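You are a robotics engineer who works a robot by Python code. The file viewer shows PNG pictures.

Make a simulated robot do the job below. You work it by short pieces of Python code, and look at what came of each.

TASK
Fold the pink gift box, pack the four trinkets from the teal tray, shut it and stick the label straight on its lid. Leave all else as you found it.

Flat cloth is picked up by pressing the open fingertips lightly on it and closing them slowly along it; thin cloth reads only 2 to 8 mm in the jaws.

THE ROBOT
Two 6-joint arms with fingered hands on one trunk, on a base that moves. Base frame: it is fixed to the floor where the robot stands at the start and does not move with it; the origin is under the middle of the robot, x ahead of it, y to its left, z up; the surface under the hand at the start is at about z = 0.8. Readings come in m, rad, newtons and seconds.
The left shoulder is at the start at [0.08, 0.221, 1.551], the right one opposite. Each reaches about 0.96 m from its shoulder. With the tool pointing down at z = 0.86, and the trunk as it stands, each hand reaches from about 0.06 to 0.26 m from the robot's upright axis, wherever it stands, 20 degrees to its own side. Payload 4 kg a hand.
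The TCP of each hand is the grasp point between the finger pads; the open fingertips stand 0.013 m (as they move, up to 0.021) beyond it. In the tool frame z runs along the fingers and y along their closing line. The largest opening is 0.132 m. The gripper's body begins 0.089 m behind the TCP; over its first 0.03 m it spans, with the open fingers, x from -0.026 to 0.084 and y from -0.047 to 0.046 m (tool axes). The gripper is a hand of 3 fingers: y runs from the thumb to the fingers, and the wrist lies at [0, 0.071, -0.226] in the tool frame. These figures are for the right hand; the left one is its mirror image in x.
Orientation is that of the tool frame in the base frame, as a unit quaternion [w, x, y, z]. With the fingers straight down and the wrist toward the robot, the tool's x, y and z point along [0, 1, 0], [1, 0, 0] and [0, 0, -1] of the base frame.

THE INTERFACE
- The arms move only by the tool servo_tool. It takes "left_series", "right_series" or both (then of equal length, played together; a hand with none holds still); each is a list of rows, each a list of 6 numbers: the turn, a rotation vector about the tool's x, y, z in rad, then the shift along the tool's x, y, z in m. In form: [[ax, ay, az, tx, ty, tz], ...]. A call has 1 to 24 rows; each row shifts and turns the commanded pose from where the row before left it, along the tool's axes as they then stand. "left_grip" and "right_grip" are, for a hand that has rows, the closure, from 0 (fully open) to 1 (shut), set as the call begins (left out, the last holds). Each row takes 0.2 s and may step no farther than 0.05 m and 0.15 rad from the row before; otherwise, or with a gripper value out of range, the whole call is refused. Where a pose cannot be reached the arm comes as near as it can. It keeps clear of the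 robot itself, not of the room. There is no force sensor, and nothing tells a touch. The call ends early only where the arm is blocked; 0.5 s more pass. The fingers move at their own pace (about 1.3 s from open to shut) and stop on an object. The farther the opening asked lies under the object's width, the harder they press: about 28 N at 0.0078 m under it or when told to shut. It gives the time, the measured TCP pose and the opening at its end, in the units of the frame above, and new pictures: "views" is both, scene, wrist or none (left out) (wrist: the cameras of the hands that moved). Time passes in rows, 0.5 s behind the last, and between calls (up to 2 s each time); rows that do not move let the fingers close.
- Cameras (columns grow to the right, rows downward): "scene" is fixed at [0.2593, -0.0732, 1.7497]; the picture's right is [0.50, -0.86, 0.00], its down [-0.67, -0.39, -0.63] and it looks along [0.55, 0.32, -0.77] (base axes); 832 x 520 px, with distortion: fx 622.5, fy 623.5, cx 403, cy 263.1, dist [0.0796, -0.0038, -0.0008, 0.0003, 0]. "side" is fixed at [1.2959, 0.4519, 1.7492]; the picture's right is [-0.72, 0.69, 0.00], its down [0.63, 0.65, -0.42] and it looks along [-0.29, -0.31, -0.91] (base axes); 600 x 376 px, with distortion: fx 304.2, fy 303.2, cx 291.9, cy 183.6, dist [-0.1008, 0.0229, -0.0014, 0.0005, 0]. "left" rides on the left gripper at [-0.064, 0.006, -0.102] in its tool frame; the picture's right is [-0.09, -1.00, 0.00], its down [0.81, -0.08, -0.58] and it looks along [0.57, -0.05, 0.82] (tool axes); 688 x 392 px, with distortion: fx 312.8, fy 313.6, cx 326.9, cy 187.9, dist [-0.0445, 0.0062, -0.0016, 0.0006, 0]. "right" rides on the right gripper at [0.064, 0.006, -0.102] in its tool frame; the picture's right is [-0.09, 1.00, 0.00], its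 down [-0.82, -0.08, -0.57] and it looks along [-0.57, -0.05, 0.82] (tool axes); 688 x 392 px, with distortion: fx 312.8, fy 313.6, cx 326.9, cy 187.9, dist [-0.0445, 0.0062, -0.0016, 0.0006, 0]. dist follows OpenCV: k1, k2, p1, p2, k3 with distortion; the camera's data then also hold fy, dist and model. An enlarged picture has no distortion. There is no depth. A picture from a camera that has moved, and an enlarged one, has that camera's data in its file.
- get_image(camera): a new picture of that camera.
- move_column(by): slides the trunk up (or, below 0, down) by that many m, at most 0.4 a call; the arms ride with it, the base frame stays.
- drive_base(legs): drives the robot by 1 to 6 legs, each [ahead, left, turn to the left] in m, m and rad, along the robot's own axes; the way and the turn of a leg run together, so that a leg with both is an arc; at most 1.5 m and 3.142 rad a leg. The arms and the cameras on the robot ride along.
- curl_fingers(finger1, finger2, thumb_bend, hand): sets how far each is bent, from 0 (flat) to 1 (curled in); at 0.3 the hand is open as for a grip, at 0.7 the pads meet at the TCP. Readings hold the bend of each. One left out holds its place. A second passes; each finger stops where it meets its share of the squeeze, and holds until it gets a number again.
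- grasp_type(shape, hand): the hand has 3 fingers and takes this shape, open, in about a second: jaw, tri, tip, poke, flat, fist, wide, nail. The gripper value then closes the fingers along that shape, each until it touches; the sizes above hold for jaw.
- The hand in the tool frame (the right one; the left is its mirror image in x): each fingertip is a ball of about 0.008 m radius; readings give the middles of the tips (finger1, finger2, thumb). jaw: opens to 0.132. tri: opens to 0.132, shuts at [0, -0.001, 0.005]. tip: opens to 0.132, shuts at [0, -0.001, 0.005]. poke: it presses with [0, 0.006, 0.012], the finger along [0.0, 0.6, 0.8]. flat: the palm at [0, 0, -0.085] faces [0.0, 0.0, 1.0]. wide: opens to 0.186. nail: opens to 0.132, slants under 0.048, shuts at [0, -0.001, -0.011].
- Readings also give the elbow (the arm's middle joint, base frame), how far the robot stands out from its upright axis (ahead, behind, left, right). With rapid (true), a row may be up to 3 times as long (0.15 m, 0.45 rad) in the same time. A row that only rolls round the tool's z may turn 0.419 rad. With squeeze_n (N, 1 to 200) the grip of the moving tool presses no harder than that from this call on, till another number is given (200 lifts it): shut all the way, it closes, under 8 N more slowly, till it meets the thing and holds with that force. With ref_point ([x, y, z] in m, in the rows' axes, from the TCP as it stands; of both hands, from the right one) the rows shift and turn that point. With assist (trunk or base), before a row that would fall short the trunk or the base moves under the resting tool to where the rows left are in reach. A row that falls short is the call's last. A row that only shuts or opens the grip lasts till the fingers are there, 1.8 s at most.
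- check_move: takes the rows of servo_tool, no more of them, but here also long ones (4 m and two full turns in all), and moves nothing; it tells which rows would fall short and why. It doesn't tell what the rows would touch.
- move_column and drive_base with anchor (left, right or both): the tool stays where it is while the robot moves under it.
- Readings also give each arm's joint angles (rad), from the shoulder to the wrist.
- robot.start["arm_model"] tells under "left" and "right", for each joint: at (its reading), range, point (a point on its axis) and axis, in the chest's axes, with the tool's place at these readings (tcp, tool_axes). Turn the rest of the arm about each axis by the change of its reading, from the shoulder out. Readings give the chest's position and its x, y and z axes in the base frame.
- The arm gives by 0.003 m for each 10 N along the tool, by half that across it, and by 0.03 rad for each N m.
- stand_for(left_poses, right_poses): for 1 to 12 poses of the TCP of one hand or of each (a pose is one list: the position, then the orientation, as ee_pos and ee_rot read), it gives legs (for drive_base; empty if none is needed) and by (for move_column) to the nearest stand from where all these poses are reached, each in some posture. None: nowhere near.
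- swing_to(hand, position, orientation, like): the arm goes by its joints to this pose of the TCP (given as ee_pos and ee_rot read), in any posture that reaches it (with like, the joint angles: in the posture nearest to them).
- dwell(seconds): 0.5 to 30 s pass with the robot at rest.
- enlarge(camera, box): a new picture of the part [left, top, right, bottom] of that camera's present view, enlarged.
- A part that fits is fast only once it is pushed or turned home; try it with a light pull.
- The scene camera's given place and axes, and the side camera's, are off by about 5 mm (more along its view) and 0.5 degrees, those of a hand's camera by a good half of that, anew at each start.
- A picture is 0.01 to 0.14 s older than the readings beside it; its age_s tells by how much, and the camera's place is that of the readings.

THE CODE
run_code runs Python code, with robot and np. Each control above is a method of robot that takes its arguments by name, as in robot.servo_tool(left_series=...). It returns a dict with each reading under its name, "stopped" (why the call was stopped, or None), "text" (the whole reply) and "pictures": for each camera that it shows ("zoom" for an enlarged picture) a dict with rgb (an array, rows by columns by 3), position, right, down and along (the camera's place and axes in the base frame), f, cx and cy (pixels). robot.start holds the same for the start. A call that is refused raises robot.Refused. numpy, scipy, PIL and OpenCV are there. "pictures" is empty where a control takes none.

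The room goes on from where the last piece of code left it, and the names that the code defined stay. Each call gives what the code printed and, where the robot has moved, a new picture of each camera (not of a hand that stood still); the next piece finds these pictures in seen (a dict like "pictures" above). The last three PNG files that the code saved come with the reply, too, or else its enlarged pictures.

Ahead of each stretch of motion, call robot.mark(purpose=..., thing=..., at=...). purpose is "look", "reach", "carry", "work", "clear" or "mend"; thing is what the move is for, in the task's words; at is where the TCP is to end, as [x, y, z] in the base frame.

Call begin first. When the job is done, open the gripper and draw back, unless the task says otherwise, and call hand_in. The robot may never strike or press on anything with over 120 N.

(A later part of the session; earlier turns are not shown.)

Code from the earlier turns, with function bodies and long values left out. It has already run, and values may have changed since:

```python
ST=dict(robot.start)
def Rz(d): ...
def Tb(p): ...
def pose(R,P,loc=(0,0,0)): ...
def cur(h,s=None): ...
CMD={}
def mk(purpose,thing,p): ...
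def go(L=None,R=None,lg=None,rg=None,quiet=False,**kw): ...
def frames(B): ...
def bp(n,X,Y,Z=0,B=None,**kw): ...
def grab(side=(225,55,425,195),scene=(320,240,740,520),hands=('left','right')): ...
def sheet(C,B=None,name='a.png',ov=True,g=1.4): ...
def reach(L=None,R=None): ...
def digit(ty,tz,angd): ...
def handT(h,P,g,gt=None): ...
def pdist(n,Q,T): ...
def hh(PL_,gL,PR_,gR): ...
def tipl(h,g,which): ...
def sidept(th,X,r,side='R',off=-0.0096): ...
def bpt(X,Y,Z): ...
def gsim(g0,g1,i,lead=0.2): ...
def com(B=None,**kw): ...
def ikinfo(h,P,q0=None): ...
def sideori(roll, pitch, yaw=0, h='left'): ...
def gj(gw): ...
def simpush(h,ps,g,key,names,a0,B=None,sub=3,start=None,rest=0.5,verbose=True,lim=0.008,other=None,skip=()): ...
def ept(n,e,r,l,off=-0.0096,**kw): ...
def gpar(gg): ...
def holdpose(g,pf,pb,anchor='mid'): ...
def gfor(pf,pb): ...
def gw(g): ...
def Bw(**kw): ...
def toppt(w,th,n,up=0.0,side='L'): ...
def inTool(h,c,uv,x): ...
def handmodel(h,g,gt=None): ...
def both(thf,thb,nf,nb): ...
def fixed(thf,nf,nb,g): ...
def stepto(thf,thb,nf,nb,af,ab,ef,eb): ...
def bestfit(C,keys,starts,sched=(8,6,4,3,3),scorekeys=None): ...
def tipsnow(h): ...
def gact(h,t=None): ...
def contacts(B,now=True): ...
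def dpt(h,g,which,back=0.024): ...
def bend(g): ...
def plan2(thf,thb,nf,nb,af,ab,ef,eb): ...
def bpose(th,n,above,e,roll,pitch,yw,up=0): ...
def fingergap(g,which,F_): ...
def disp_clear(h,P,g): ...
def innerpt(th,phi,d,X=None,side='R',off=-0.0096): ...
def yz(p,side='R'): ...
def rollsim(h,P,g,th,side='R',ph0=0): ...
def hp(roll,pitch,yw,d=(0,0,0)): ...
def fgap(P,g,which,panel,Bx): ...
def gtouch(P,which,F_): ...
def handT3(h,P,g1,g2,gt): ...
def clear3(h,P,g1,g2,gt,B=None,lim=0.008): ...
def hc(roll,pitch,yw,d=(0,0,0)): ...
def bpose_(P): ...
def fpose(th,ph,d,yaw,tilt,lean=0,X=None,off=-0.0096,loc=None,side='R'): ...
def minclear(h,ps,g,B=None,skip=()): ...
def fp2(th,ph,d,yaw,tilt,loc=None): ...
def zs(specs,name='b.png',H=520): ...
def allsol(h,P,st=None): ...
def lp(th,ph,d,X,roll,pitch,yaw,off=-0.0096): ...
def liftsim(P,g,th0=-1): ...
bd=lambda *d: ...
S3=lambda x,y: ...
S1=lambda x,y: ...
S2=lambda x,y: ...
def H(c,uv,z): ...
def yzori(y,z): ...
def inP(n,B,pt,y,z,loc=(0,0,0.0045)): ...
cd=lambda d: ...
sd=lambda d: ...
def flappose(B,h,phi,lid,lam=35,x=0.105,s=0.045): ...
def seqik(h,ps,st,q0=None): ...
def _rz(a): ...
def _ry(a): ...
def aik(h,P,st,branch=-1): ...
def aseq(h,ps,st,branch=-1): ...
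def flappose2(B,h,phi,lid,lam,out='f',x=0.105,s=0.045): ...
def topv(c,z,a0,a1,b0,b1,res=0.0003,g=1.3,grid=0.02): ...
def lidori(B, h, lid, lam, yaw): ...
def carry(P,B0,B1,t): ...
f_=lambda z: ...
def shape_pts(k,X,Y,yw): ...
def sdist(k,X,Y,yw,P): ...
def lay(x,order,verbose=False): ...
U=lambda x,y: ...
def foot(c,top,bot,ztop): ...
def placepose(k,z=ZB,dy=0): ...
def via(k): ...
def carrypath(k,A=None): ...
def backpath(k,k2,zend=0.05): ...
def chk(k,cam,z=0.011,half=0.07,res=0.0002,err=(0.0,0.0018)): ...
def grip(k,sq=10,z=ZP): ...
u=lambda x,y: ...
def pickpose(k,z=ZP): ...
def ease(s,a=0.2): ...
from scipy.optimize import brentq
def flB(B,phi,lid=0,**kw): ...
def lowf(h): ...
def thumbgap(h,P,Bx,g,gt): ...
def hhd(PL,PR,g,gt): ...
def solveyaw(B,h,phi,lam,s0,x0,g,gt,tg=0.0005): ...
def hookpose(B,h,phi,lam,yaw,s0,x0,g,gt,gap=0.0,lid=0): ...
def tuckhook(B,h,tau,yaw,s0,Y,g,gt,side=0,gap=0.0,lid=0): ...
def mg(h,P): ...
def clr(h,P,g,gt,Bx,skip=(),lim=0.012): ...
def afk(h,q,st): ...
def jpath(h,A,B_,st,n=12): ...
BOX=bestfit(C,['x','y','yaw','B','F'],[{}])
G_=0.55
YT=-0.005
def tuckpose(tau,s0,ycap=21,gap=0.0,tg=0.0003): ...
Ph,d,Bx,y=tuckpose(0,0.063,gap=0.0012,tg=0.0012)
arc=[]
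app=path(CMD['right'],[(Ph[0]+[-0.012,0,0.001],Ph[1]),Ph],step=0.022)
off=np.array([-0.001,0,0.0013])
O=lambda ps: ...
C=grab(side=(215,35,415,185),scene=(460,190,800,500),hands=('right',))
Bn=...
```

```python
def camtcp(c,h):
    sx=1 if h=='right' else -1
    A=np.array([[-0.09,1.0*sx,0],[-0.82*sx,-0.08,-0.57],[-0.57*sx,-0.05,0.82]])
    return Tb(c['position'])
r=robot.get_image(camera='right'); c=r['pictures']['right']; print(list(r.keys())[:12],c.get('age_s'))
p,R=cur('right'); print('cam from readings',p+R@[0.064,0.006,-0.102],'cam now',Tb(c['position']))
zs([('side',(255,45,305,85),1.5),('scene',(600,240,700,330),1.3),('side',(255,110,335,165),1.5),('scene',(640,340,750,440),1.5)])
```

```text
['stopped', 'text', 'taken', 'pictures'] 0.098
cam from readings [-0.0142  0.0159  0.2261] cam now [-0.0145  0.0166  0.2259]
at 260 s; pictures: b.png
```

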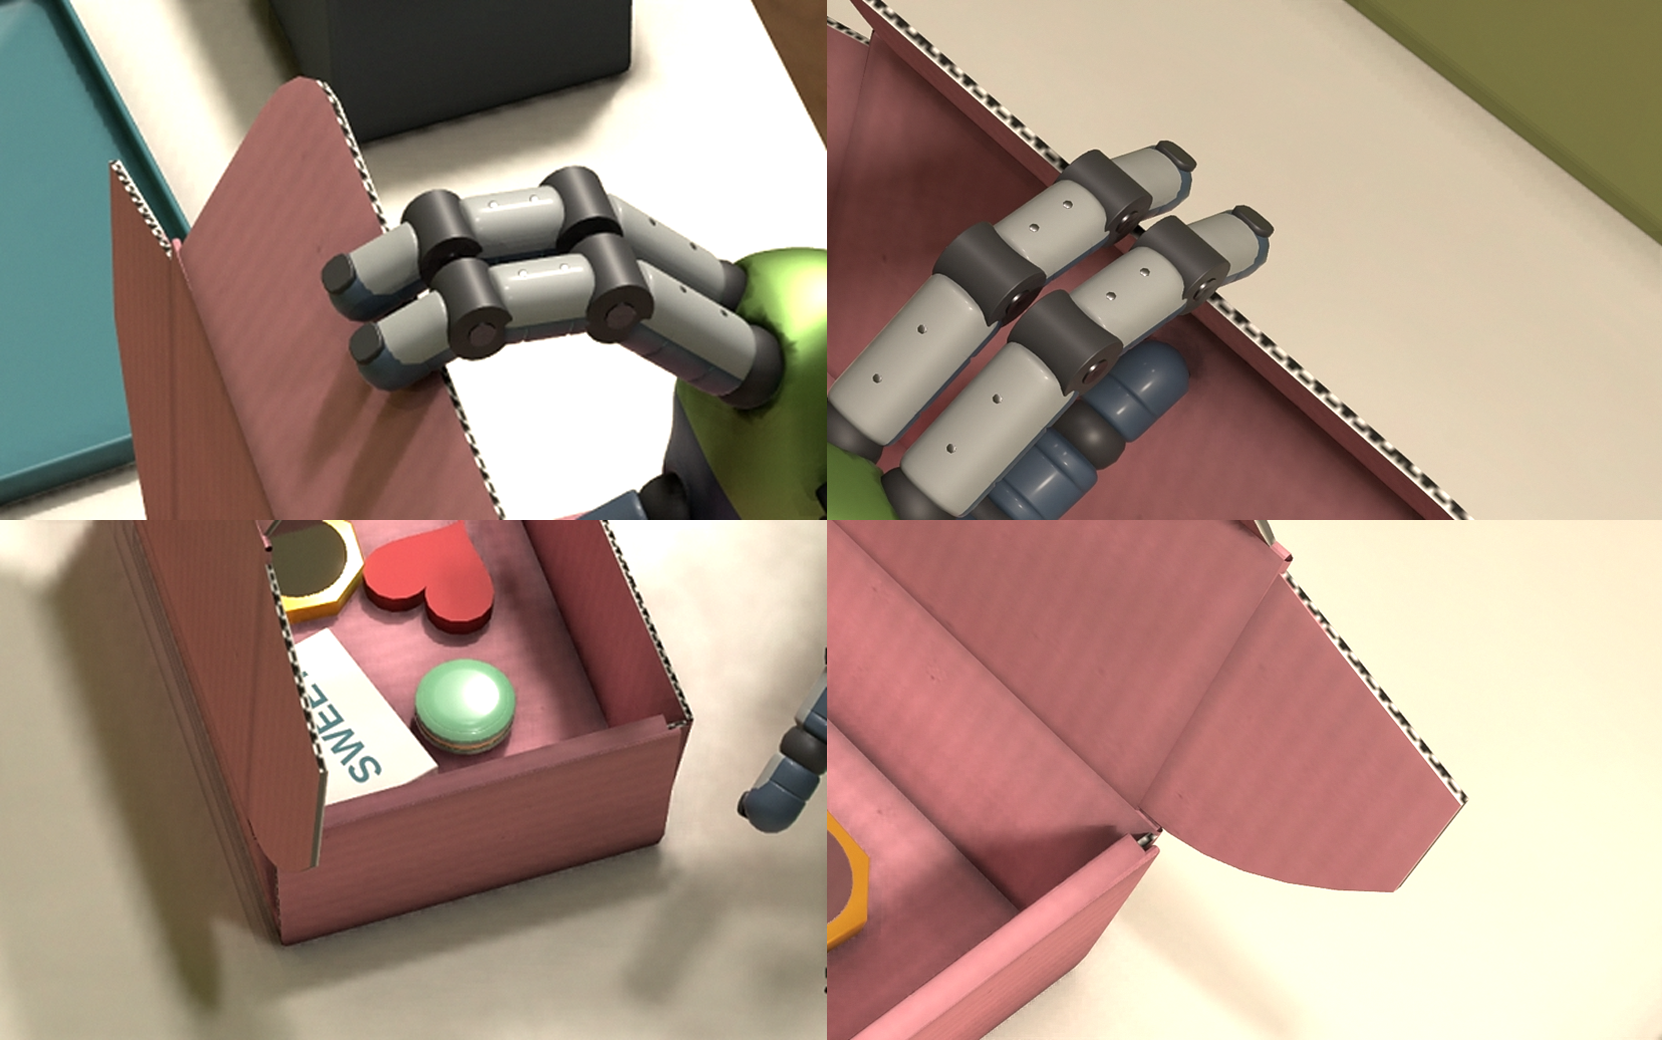

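```python
Bq=dict(Bn,pitch=0,B=Bn['B']-0.0); Cr=bp('lid',0.3015,YT,-0.0008,Bn); print('crease',Cr)
Pc=cur('right'); gA=0.52
def fgap(P,Bx,g=gA):
    Q,r_,N=handT('right',P,g); m=np.array([x[0]=='f' for x in N]); return (pdist('tuck',Q[m],frames(Bx))[0]-r_[m]).min()
t0=brentq(lambda t:fgap(Pc,dict(Bn,tuck=t)),Bn['tuck']+2,50); th=Bn['B']+Bn['lid']-90; psi0=t0+th; print('tuck',t0,'psi0',psi0)
Ed=lambda ps:Cr+0.0695*np.array([-sd(ps),0,cd(ps)])
tipm=np.array([0,0.0385,0.005]); R0=CMD['right'][1]; tip0=Pc[0]+Pc[1]@tipm
arc2=[]; ps1=78
tip1=tip0+Ed(ps1)-Ed(psi0); s1=(tip1-Cr)@[-sd(ps1),0,cd(ps1)]; print('s1',s1,'normal',(tip1-Cr)@[cd(ps1),0,sd(ps1)])
e0=Pc[0]-CMD['right'][0]
for ps in np.linspace(psi0,130,12)[1:]:
    if ps<=ps1: tp=tip0+Ed(ps)-Ed(psi0)
    else:
        s=s1-0.008*np.radians(ps-ps1); tp=Cr+s*np.array([-sd(ps),0,cd(ps)])+0.0088*np.array([cd(ps),0,sd(ps)]); tp[1]=tip0[1]
    w=np.interp(ps,[psi0,80],[1,0.3]); P=pose(R0,tp,tipm); arc2.append((P[0]-e0*w,R0))
    print('%.0f'%ps,np.round(tp,4),clr('right',P,0.54,0.55,dict(Bn,tuck=ps-th),lim=0.01))
print(reach(None,arc2))
```

```text
crease [ 0.1089 -0.0511  0.2225]
tuck 33.04194682695046 psi0 39.89102402634757
s1 0.0530198117852578 normal 0.008834066773954664
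48 [ 0.0752 -0.0494  0.2742] {'tuck': 'f1dist -1.0'}
56 [ 0.0691 -0.0494  0.2663] {'tuck': 'f1dist -1.1'}
64 [ 0.0642 -0.0494  0.2577] {'tuck': 'f1dist -1.1'}
73 [ 0.0605 -0.0494  0.2484] {'tuck': 'f1dist -1.1'}
81 [ 0.0584 -0.0494  0.2396] {'tuck': 'f1tip -0.6'}
89 [ 0.0576 -0.0494  0.2322] {'tuck': 'f1tip -0.6'}
97 [ 0.0579 -0.0494  0.2249] {'tuck': 'f2tip -0.6'}
105 [ 0.0592 -0.0494  0.2179] {'tuck': 'f2tip -0.6'}
114 [ 0.0614 -0.0494  0.2113] {'tuck': 'f2tip -0.6'}
122 [ 0.0644 -0.0494  0.2053] {'tuck': 'f2tip -0.6'}
130 [ 0.0682 -0.0494  0.1998] {'tuck': 'f2tip -0.6'}
every row is in reach
at 260 s; pictures: scene, side
```

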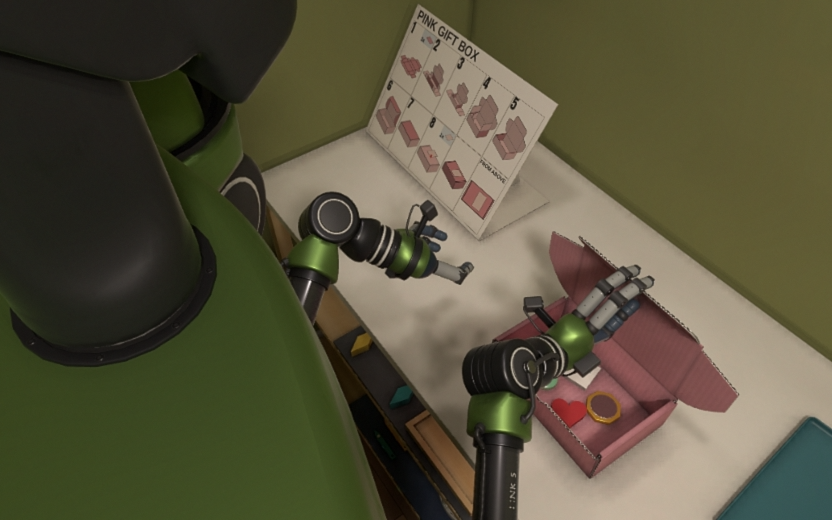

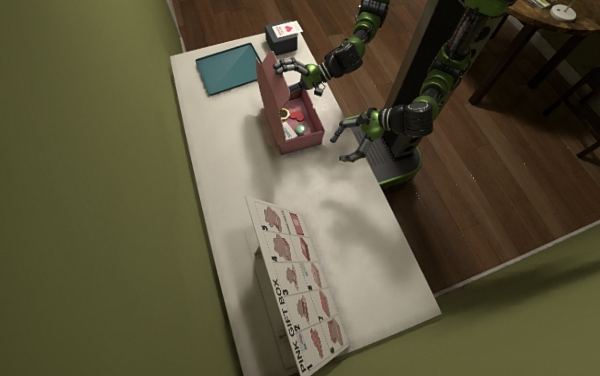

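```python
mk('work','pink gift box: tuck flap of the lid',arc2[-1][0])
go(None,arc2[:6]); print(ST['right_fingertips'])
C=grab(side=(215,35,415,185),scene=(460,190,800,500),hands=('right',))
BOX=dict(Bn,pitch=0)
Bn=bestfit(C,['x','y','yaw','B','lid','tuck'],[dict(tuck=82),dict(tuck=75,lid=18),dict(tuck=85,lid=5,B=89)]); sheet(C,Bn)
```

```text
NOTE ["right joints allow a turn about the tool's z of: [1.047, -3.491]"]
right [ 0.0612 -0.0485  0.1937] yaw,tilt,lean [ -0.7 102.8   0.1] gap 0.0588  err(mm) [-0.1  1.   1.7] rot [ 0.1 -0.2  0.1]
   tips [[0.0591, -0.0361, 0.2311], [0.058, -0.0614, 0.2314], [0.0739, -0.0488, 0.1569]] q [-0.883  0.003  1.695 -0.929 -1.058  1.105]
t 262.3 stand [-0.498 -0.123  0.581  0.164] stopped None
[[0.0124, 0.0369, 0.0061], [-0.0129, 0.0375, 0.0054], [-0.0002, -0.0387, 0.0042]]
{'x': 0.0387, 'y': -0.0447, 'yaw': -1.2, 'B': 82.1, 'lid': 14.8, 'tuck': 81.5} n [747, 766, 127] med 0.92
at 262 s; pictures: scene, right, side, a.png
```

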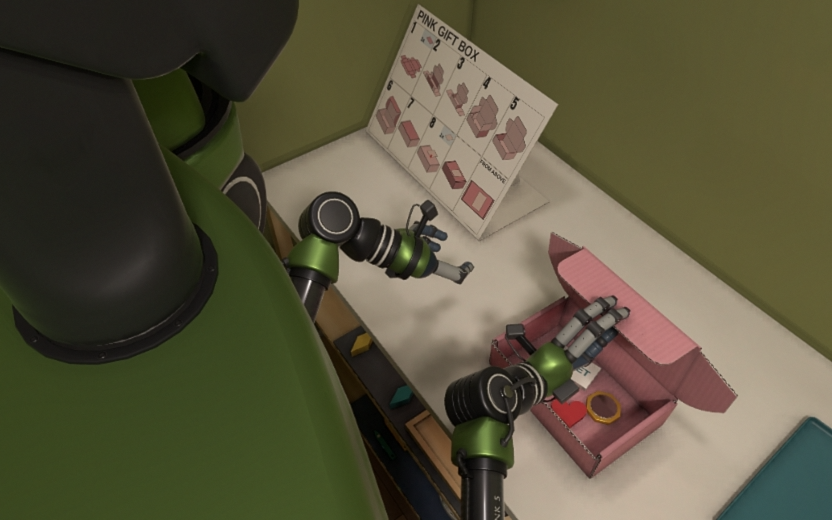

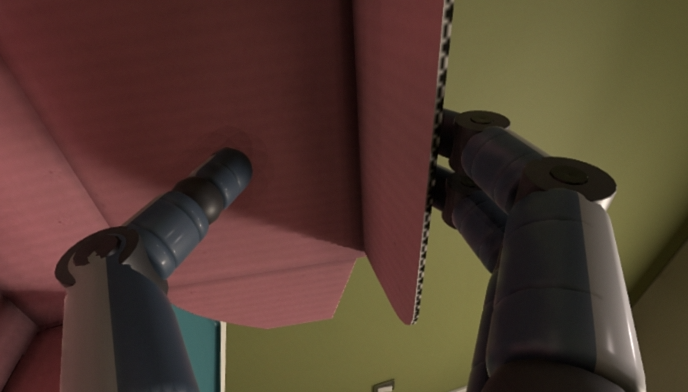

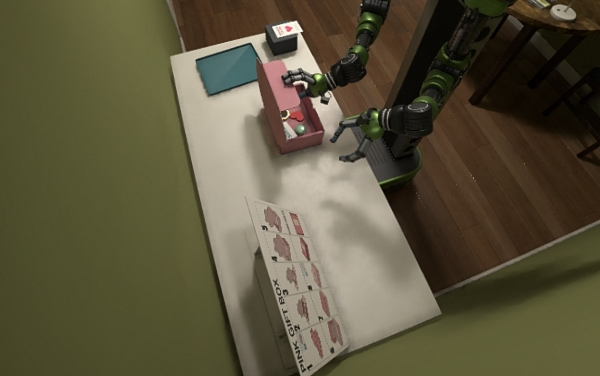

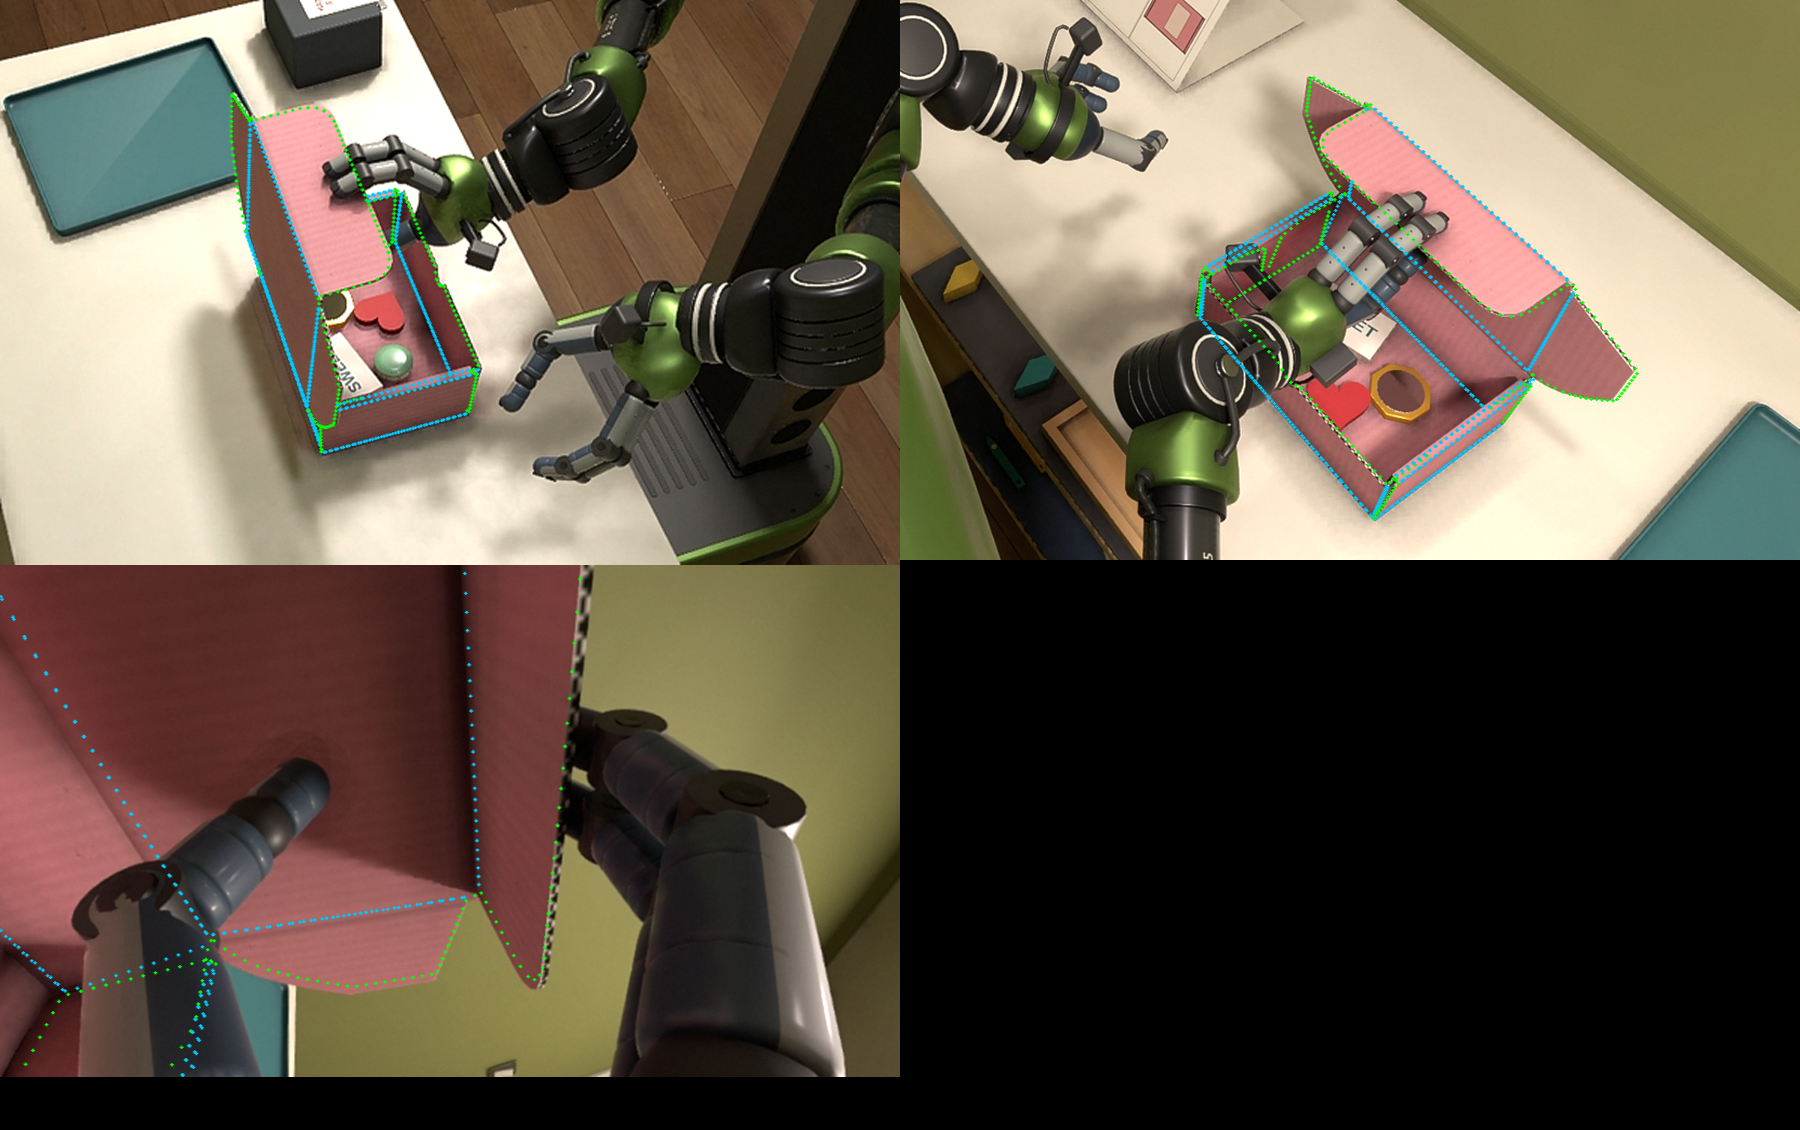

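```python
BOX=dict(Bn)
for tk in (55,62,70,80):
    for lid,Bb,lam,yaw,s0,x0 in((5,83,80,0,0.05,0.09),(20,86,62,0,0.05,0.09),(40,88,46,-3,0.05,0.095),(55,89,36,-5,0.048,0.10)):
        Bq=dict(BOX,B=Bb,tuck=tk)
        P,d,Bx=hookpose(Bq,'right',95,lam,yaw,s0,x0,0.62,0.62,lid=lid)
        print(tk,lid,lam,{k:v for k,v in clr('right',P,0.62,0.62,Bx,('flR',),lim=0.02).items() if k in('tuck','F','lid')})
```

```text
55 5 80 {}
55 20 62 {}
55 40 46 {}
55 55 36 {'F': 'thprox 14.7'}
62 5 80 {}
62 20 62 {}
62 40 46 {}
62 55 36 {'F': 'thprox 14.7'}
70 5 80 {}
70 20 62 {}
70 40 46 {}
70 55 36 {'F': 'thprox 14.7', 'tuck': 'thprox 12.1'}
80 5 80 {}
80 20 62 {}
80 40 46 {'tuck': 'thprox 15.3'}
80 55 36 {'F': 'thprox 14.7', 'tuck': 'thprox 3.1'}
at 262 s; pictures: none, as the robot has not moved
```

```python
Cr0=bp('lid',0.3015,YT,-0.0008,BOX); tipc=cur('right')[0]+cur('right')[1]@tipm; sN=(tipc-Cr0)@[-1,0,0]; print(Cr0,tipc,sN)
e1=cur('right')[0]-CMD['right'][0]
def tipat(ps,Cx):
    Cc=Cr0+[Cx,0,Cx*0.08]
    q=max(ps,78); s=sN-0.008*np.radians(q-89); tp=Cc+s*np.array([-sd(q),0,cd(q)])+0.0088*np.array([cd(q),0,sd(q)])
    if ps<78: tp=tp+0.0695*(np.array([-sd(ps),0,cd(ps)])-np.array([-sd(78),0,cd(78)]))
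    tp[1]=tipc[1]; return tp
dn=[pose(R0,tipat(ps,cx)-e1,tipm) for ps,cx in((98,0.0015),(108,0.003),(118,0.005),(127,0.007),(134,0.008),(135,0.008))]
bk=[pose(R0,tipat(ps,cx),tipm) for ps,cx in((122,0.010),(104,0.012),(86,0.015),(70,0.017),(57,0.018))]
out=[(bk[-1][0]+[-0.02,0,0.006],R0),(bk[-1][0]+[-0.055,-0.01,0.006],R0)]
print(np.round([p[0]+p[1]@tipm for p in dn+bk+out],3)); print(reach(None,dn+bk+out))
print(minclear('right',dn[-1:],0.55,dict(BOX,tuck=131,lid=12)),minclear('right',bk[-1:]+out,0.55,dict(BOX,tuck=66,lid=7)),minclear('right',bk[-1:]+out,0.55,dict(BOX,tuck=88,lid=7)))
mk('work','pink gift box: tuck flap of the lid',dn[-1][0])
go(None,dn)
C=grab(side=(215,35,415,185),scene=(460,190,800,500),hands=('right',))
Bn=bestfit(C,['x','y','yaw','B','lid','tuck'],[dict(tuck=130,lid=12),dict(tuck=125,lid=16)]); sheet(C,Bn)
```

```text
[ 0.1075 -0.0511  0.223 ] [ 0.0575 -0.0485  0.2323] 0.05002860649054337
[[ 0.06  -0.05   0.223]
 [ 0.063 -0.05   0.215]
 [ 0.068 -0.05   0.208]
 [ 0.074 -0.05   0.202]
 [ 0.078 -0.05   0.198]
 [ 0.079 -0.05   0.197]
 [ 0.074 -0.049  0.207]
 [ 0.071 -0.049  0.221]
 [ 0.073 -0.049  0.236]
 [ 0.079 -0.049  0.253]
 [ 0.087 -0.049  0.267]
 [ 0.067 -0.049  0.273]
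 [ 0.032 -0.059  0.273]]
every row is in reach
{'F': (10.0, 'palm', 0), 'lid': (18.8, 'thtip', 0), 'tuck': (-2.6, 'f2tip', 0)} {'lid': (16.1, 'thtip', 0), 'tuck': (8.2, 'f1dist', 0)} {'lid': (16.1, 'thtip', 0), 'tuck': (19.9, 'thtip', 1)}
NOTE ["right joints allow a turn about the tool's z of: [1.047, -3.491]"]
right [ 0.0819 -0.0483  0.1601] yaw,tilt,lean [ -0.6 103.    0.1] gap 0.0598  err(mm) [-0.2  1.3  1.5] rot [ 0.1 -0.4  0.1]
   tips [[0.0784, -0.0362, 0.1979], [0.0796, -0.0605, 0.1979], [0.0947, -0.0486, 0.1233]] q [-0.845  0.042  1.552 -0.963 -0.965  1.176]
t 264.2 stand [-0.498 -0.123  0.581  0.279] stopped None
{'x': 0.0387, 'y': -0.0441, 'yaw': -1.3, 'B': 81.8, 'lid': 8.4, 'tuck': 125.1} n [749, 755, 176] med 0.95
at 264 s; pictures: scene, right, side, a.png
```

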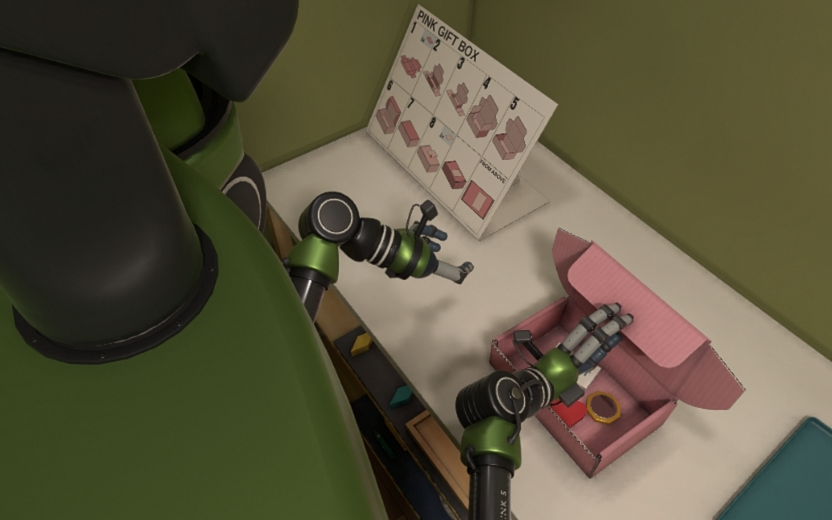

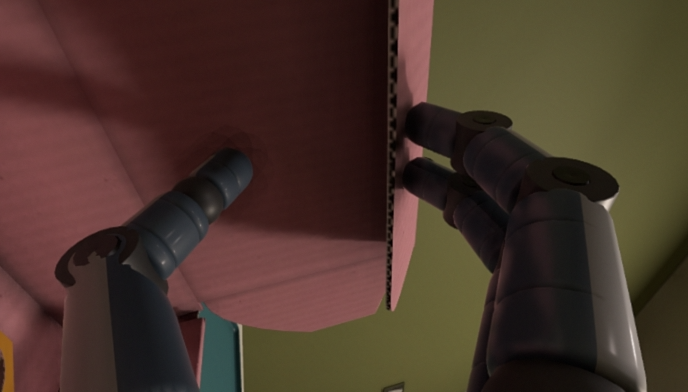

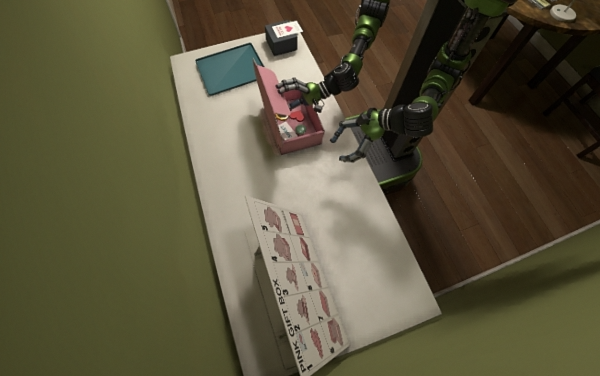

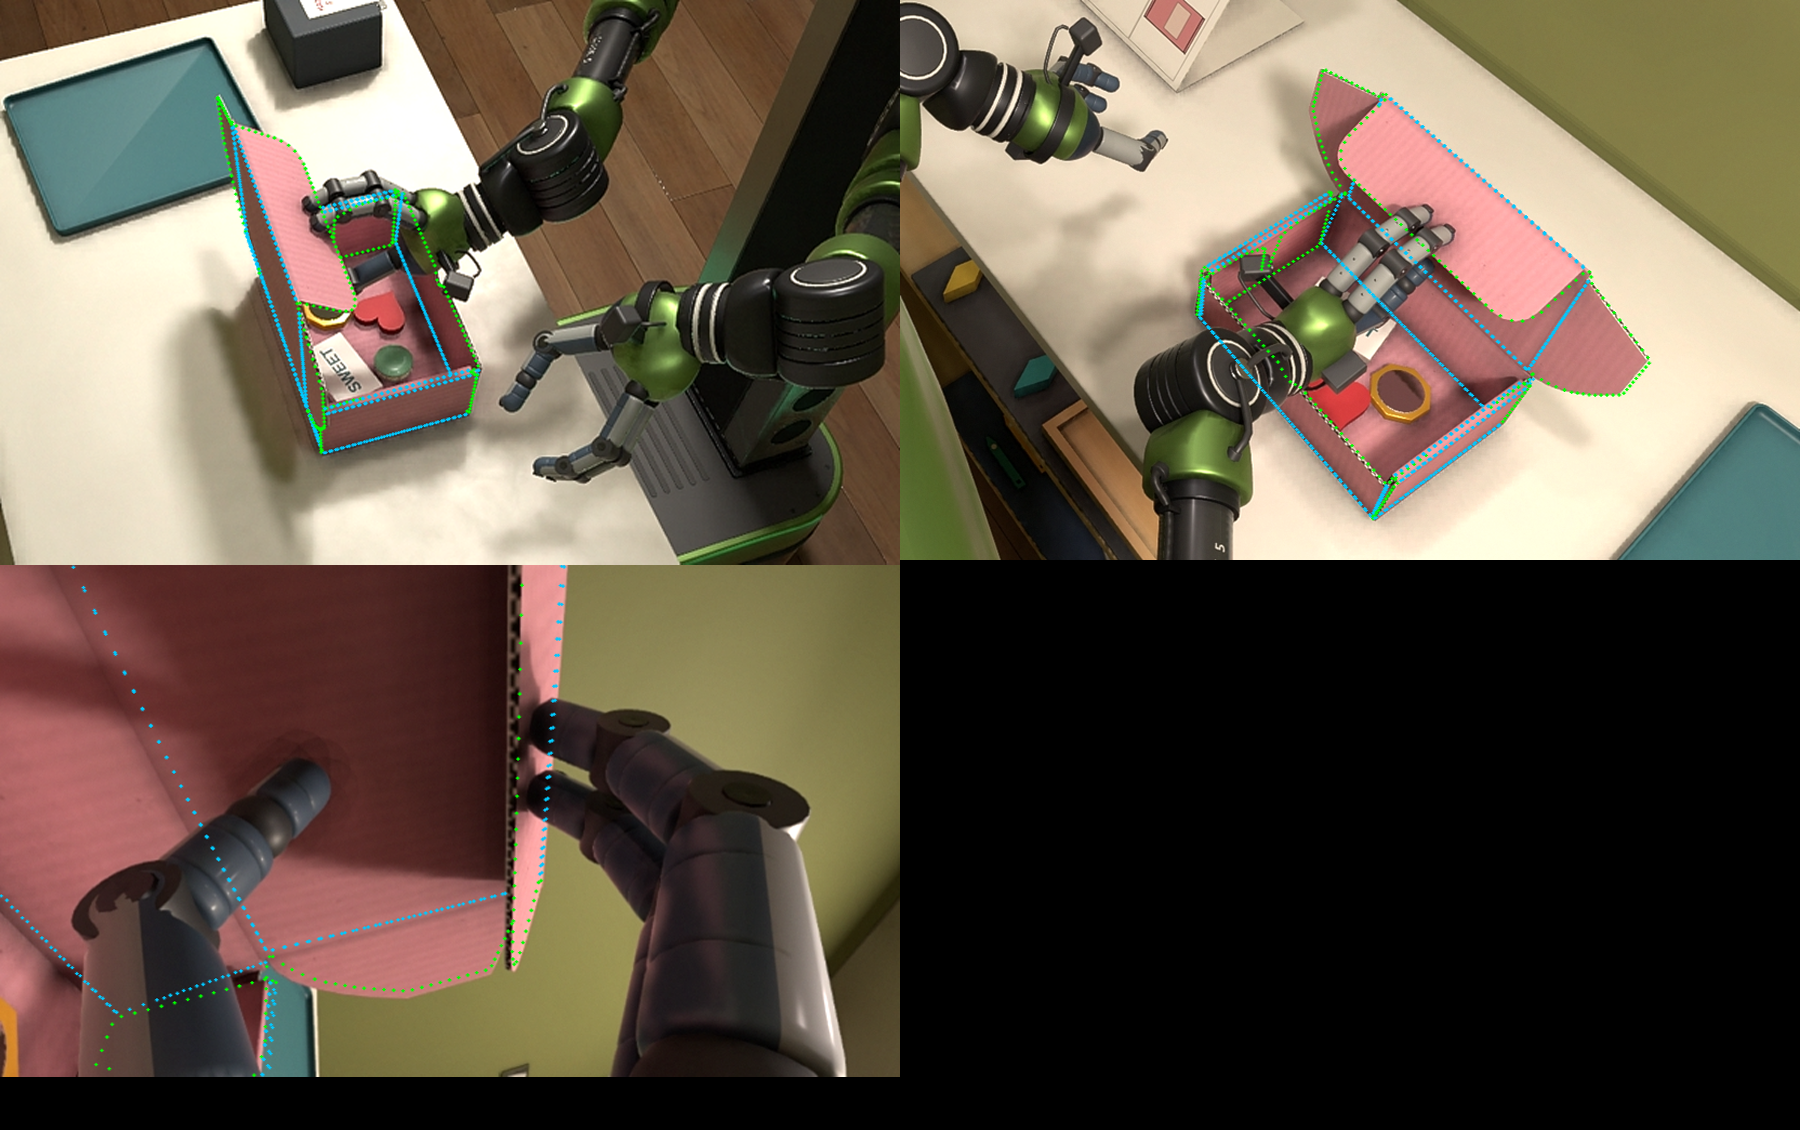

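```python
BOX=dict(Bn); Cr0=bp('lid',0.3015,YT,-0.0008,BOX); tipc=cur('right')[0]+cur('right')[1]@tipm; psn=BOX['B']+BOX['lid']+BOX['tuck']-90
sNow=(tipc-Cr0)@[-sd(psn),0,cd(psn)]; print(Cr0,psn,sNow); sN=0.056
bk=[pose(R0,tipat(ps,cx)-[0,0.001,0.001],tipm) for ps,cx in((116,0.0),(101,0.0),(85,0.001),(69,0.002),(55,0.003))]
out=[(bk[-1][0]+[-0.02,0,0.006],R0),(bk[-1][0]+[-0.05,-0.012,0.006],R0)]
print(np.round([p[0]+p[1]@tipm for p in bk+out],3),reach(None,bk+out))
mk('clear','pink gift box: tuck flap of the lid',out[-1][0])
go(None,bk+out)
C=grab(side=(215,35,415,185),scene=(460,190,800,500),hands=('right',))
Bn=bestfit(C,['x','y','yaw','B','lid','tuck'],[dict(tuck=62,lid=7),dict(tuck=80,lid=4),dict(tuck=70,lid=0)]); sheet(C,Bn)
```

```text
[ 0.1253 -0.051   0.224 ] 125.30488772279358 0.05312914460911343
[[ 0.075 -0.049  0.208]
 [ 0.07  -0.049  0.221]
 [ 0.071 -0.049  0.237]
 [ 0.076 -0.049  0.254]
 [ 0.085 -0.049  0.269]
 [ 0.065 -0.049  0.275]
 [ 0.035 -0.061  0.275]] every row is in reach
NOTE ["right joints allow a turn about the tool's z of: [1.222, -3.665]"]
right [ 0.0395 -0.0603  0.2364] yaw,tilt,lean [ -0.8 102.4  -0.1] gap 0.0594  err(mm) [ 1.1  1.  -0.1] rot [-0.1  0.2 -0. ]
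   tips [[0.0361, -0.0478, 0.2739], [0.0367, -0.0722, 0.2738], [0.052, -0.0607, 0.1995]] q [-0.909 -0.047  1.878 -0.885 -1.164  1.004]
t 266.5 stand [-0.497 -0.122  0.582  0.279] stopped None
{'x': 0.0388, 'y': -0.0446, 'yaw': -1.1, 'B': 81.6, 'lid': 5.1, 'tuck': 67.9} n [759, 740, 164] med 0.86
at 266 s; pictures: scene, right, side, a.png
```

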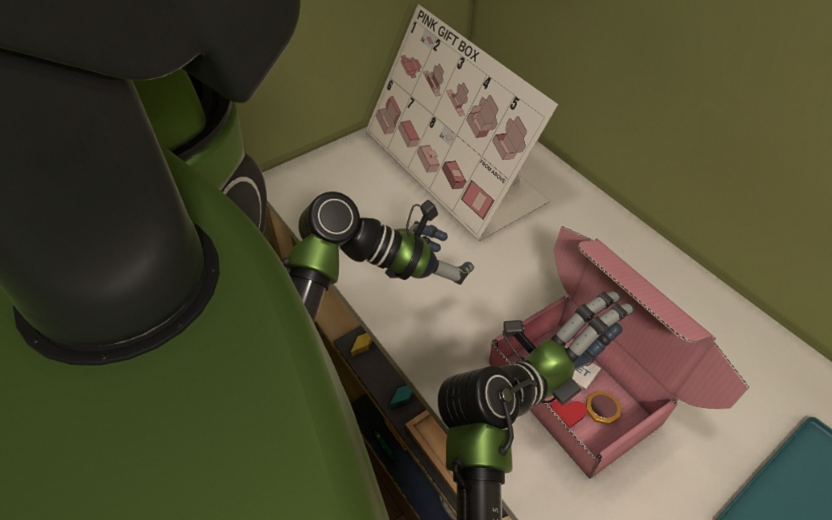

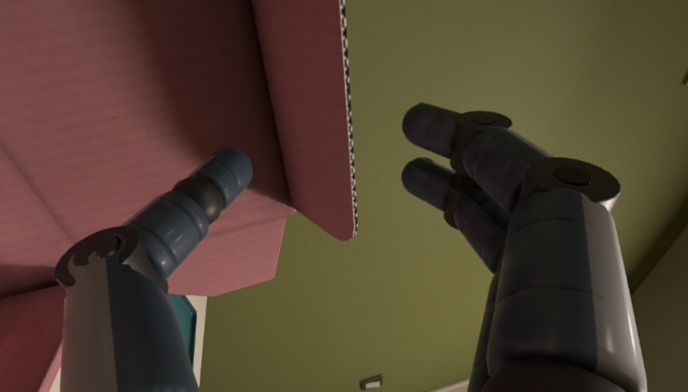

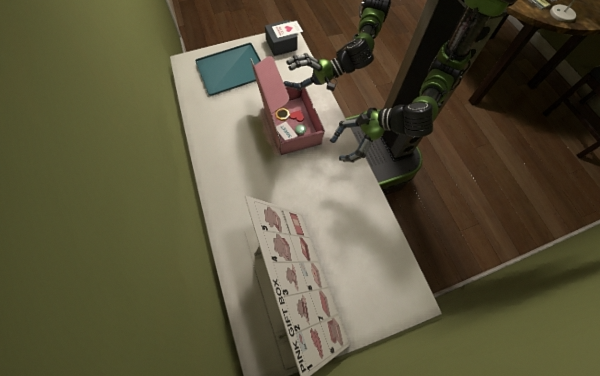

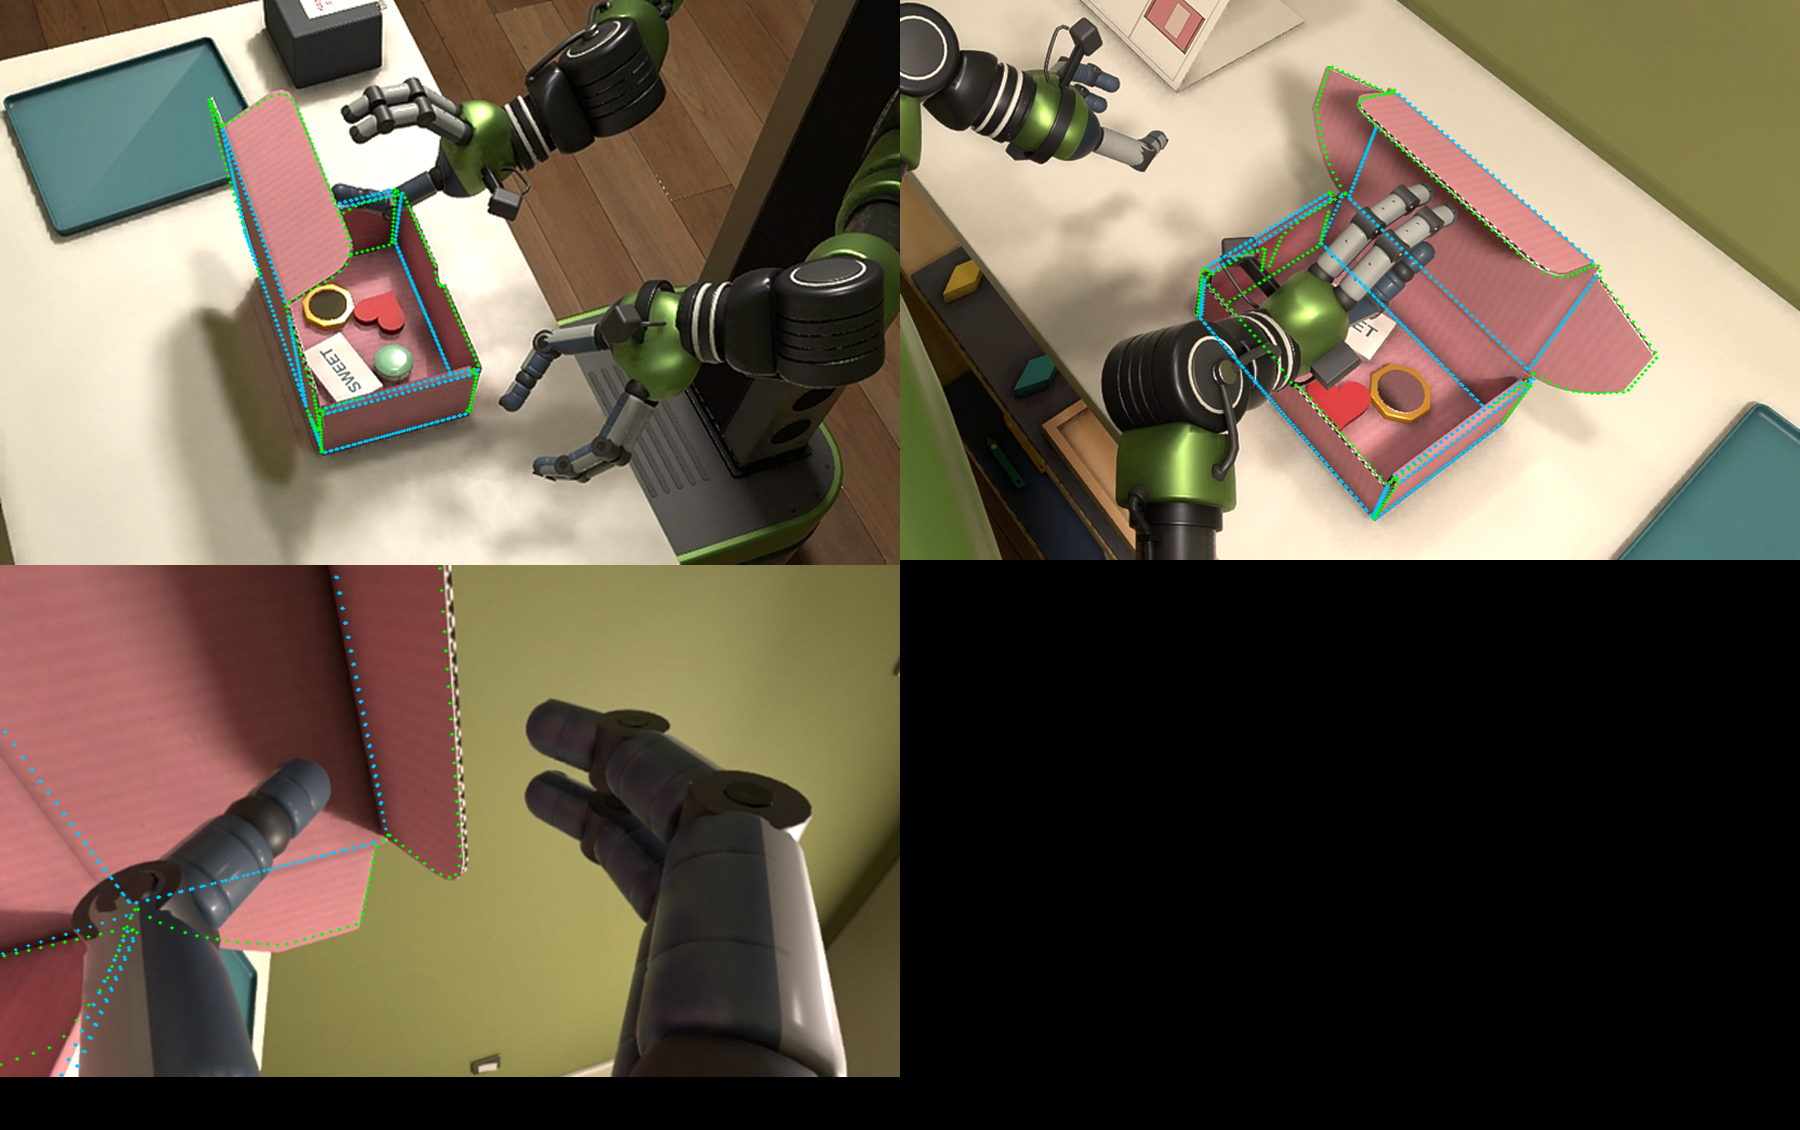

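```python
BOX=dict(Bn)
zs([('scene',(645,375,705,425),1.5),('scene',(540,280,600,330),1.7),('side',(265,125,305,160),1.7),('scene',(560,380,690,480),1.6)])
def flapori(B,h,lam,yaw,roll=0):
    sg=-1 if h=='right' else 1; t,Rl=frames(B)['lid']
    return Rl@Rz(-sg*roll)@Rl.T@lidori(B,h,B['lid'],lam,yaw)
def edgepose(B,h,phi,lam,yaw,xe,g,up=0.012,roll=0,gap=0.0):
    # f2's last link, 'up' above the tip's middle, lies against the flap's outer edge at xe
    Bx=dict(B,flL=phi,flR=phi); n='flR' if h=='right' else 'flL'; sg=-1 if h=='right' else 1
    R=flapori(Bx,h,lam,yaw,roll); S,N=handmodel(h,g); N=list(N); tip=S[N.index('f2tip'),:3]; j=S[N.index('f2dist'),:3]
    u=R@((j-tip)/np.linalg.norm(j-tip)); t,Rf=frames(Bx)[n]; nn=np.cross(u,Rf[:,0]); nn/=np.linalg.norm(nn)
    if nn@(R[:,1])<0: nn=-nn
    E=bp(n,0.1515+xe,sg*0.174,-0.0013,Bx)
    return pose(R,E+nn*(0.0085+gap)-u*up,tip),Bx
def edgeyaw(B,h,phi,lam,xe,g,up,roll,gap=0,tg=0.0003,ycap=14):
    f=lambda y: thumbgap(h,*edgepose(B,h,phi,lam,y,xe,g,up,roll,gap),g,g)[0]-tg
    y=ycap if f(ycap)>0 else brentq(f,-40,ycap,xtol=0.05)
    return edgepose(B,h,phi,lam,y,xe,g,up,roll,gap)+(y,)
STN=(-0.53,-0.04,0.582)
for lam in (48,58,68):
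  for roll in (0,):
    for phi in (0,15,30,45,60):
        g=0.55; P,Bx,y=edgeyaw(BOX,'right',phi,lam,0.09,g,0.012,roll); PL,_,_=edgeyaw(BOX,'left',phi,lam,0.09,g,0.012,roll)
        print(lam,roll,phi,'yaw %.0f'%y,np.round(P[0],3),'th',np.round(thumbgap('right',P,Bx,g,g)[1]-[0.1515,0,0],3),'hh %.0f'%(hhd(PL,P,g,g)*1000),clear3('right',P,g,g,g,Bx,lim=0.015),np.round([aik('left',PL,STN)[1],aik('right',P,STN)[1]],2))
```

```text
48 0 0 yaw -22 [ 0.132 -0.181  0.169] th [ 0.092 -0.098  0.008] hh 171 {'f1:flR': 'f1mid 5.9', 'f2:flR': 'f2dist -0.3', 'th:lid': 'thtip 0.3', 'th:flR': 'thtip 5.2'} [0.4  0.41]
48 0 15 yaw -9 [ 0.123 -0.18   0.169] th [ 0.092 -0.095  0.008] hh 149 {'f1:flR': 'f1mid 6.0', 'f2:flR': 'f2dist -0.3', 'th:lid': 'thtip 0.3', 'th:flR': 'thtip 6.9'} [0.58 0.59]
48 0 30 yaw 3 [ 0.115 -0.177  0.17 ] th [ 0.092 -0.092  0.008] hh 125 {'f1:flR': 'f1mid 6.0', 'f2:flR': 'f2dist -0.3', 'th:lid': 'thtip 0.3', 'th:flR': 'thtip 9.4', 'other:tuck': 'palm 11.4'} [0.69 0.66]
48 0 45 yaw 14 [ 0.108 -0.17   0.17 ] th [ 0.092 -0.088  0.009] hh 101 {'f1:flR': 'f1mid 6.0', 'f2:flR': 'f2dist -0.3', 'th:lid': 'thtip 0.6', 'th:tuck': 'thprox 14.2', 'th:flR': 'thtip 13.5', 'other:tuck': 'palm 6.4'} [0.65 0.63]
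48 0 60 yaw 14 [ 0.097 -0.156  0.171] th [ 0.092 -0.074  0.019] hh 74 {'f1:flR': 'f1mid 6.1', 'f2:flR': 'f2dist -0.2', 'th:lid': 'thtip 11.2'} [0.62 0.6 ]
58 0 0 yaw -21 [ 0.131 -0.182  0.171] th [ 0.095 -0.098  0.008] hh 174 {'f1:flR': 'f1mid 4.6', 'f2:flR': 'f2dist -0.3', 'th:lid': 'thtip 0.3', 'th:flR': 'thtip 4.8'} [0.52 0.54]
58 0 15 yaw -9 [ 0.123 -0.181  0.171] th [ 0.095 -0.096  0.008] hh 151 {'f1:flR': 'f1mid 4.6', 'f2:flR': 'f2dist -0.3', 'th:lid': 'thtip 0.3', 'th:flR': 'thtip 6.5'} [0.74 0.71]
58 0 30 yaw 4 [ 0.114 -0.177  0.172] th [ 0.095 -0.093  0.008] hh 124 {'f1:flR': 'f1mid 4.6', 'f2:flR': 'f2dist -0.3', 'th:lid': 'thtip 0.3', 'th:flR': 'thtip 9.0'} [0.66 0.64]
58 0 45 yaw 14 [ 0.107 -0.17   0.172] th [ 0.095 -0.088  0.01 ] hh 98 {'f1:flR': 'f1mid 4.6', 'f2:flR': 'f2dist -0.3', 'th:lid': 'thtip 1.6', 'th:flR': 'thtip 14.0'} [0.63 0.61]
58 0 60 yaw 14 [ 0.096 -0.156  0.173] th [ 0.095 -0.074  0.02 ] hh 71 {'f1:flR': 'f1mid 4.7', 'f2:flR': 'f2dist -0.2', 'th:lid': 'thtip 12.3'} [0.61 0.59]
68 0 0 yaw -21 [ 0.13  -0.183  0.173] th [ 0.097 -0.099  0.008] hh 175 {'f1:flR': 'f1dist 3.5', 'f2:flR': 'f2dist -0.3', 'th:lid': 'thtip 0.3', 'th:flR': 'thtip 4.4'} [0.64 0.66]
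68 0 15 yaw -8 [ 0.122 -0.181  0.173] th [ 0.097 -0.096  0.008] hh 151 {'f1:flR': 'f1dist 3.5', 'f2:flR': 'f2dist -0.3', 'th:lid': 'thtip 0.3', 'th:flR': 'thtip 6.1'} [0.75 0.72]
68 0 30 yaw 5 [ 0.113 -0.177  0.174] th [ 0.097 -0.093  0.008] hh 123 {'f1:flR': 'f1dist 3.5', 'f2:flR': 'f2dist -0.3', 'th:lid': 'thtip 0.3', 'th:flR': 'thtip 8.6'} [0.67 0.65]
68 0 45 yaw 14 [ 0.105 -0.17   0.174] th [ 0.097 -0.087  0.011] hh 96 {'f1:flR': 'f1dist 3.6', 'f2:flR': 'f2dist -0.3', 'th:lid': 'thtip 3.0', 'th:flR': 'thtip 14.7'} [0.65 0.63]
68 0 60 yaw 14 [ 0.095 -0.156  0.175] th [ 0.097 -0.074  0.022] hh 69 {'f1:flR': 'f1dist 3.6', 'f2:flR': 'f2dist -0.2', 'th:lid': 'thtip 13.7'} [0.63 0.61]
at 266 s; pictures: b.png
```

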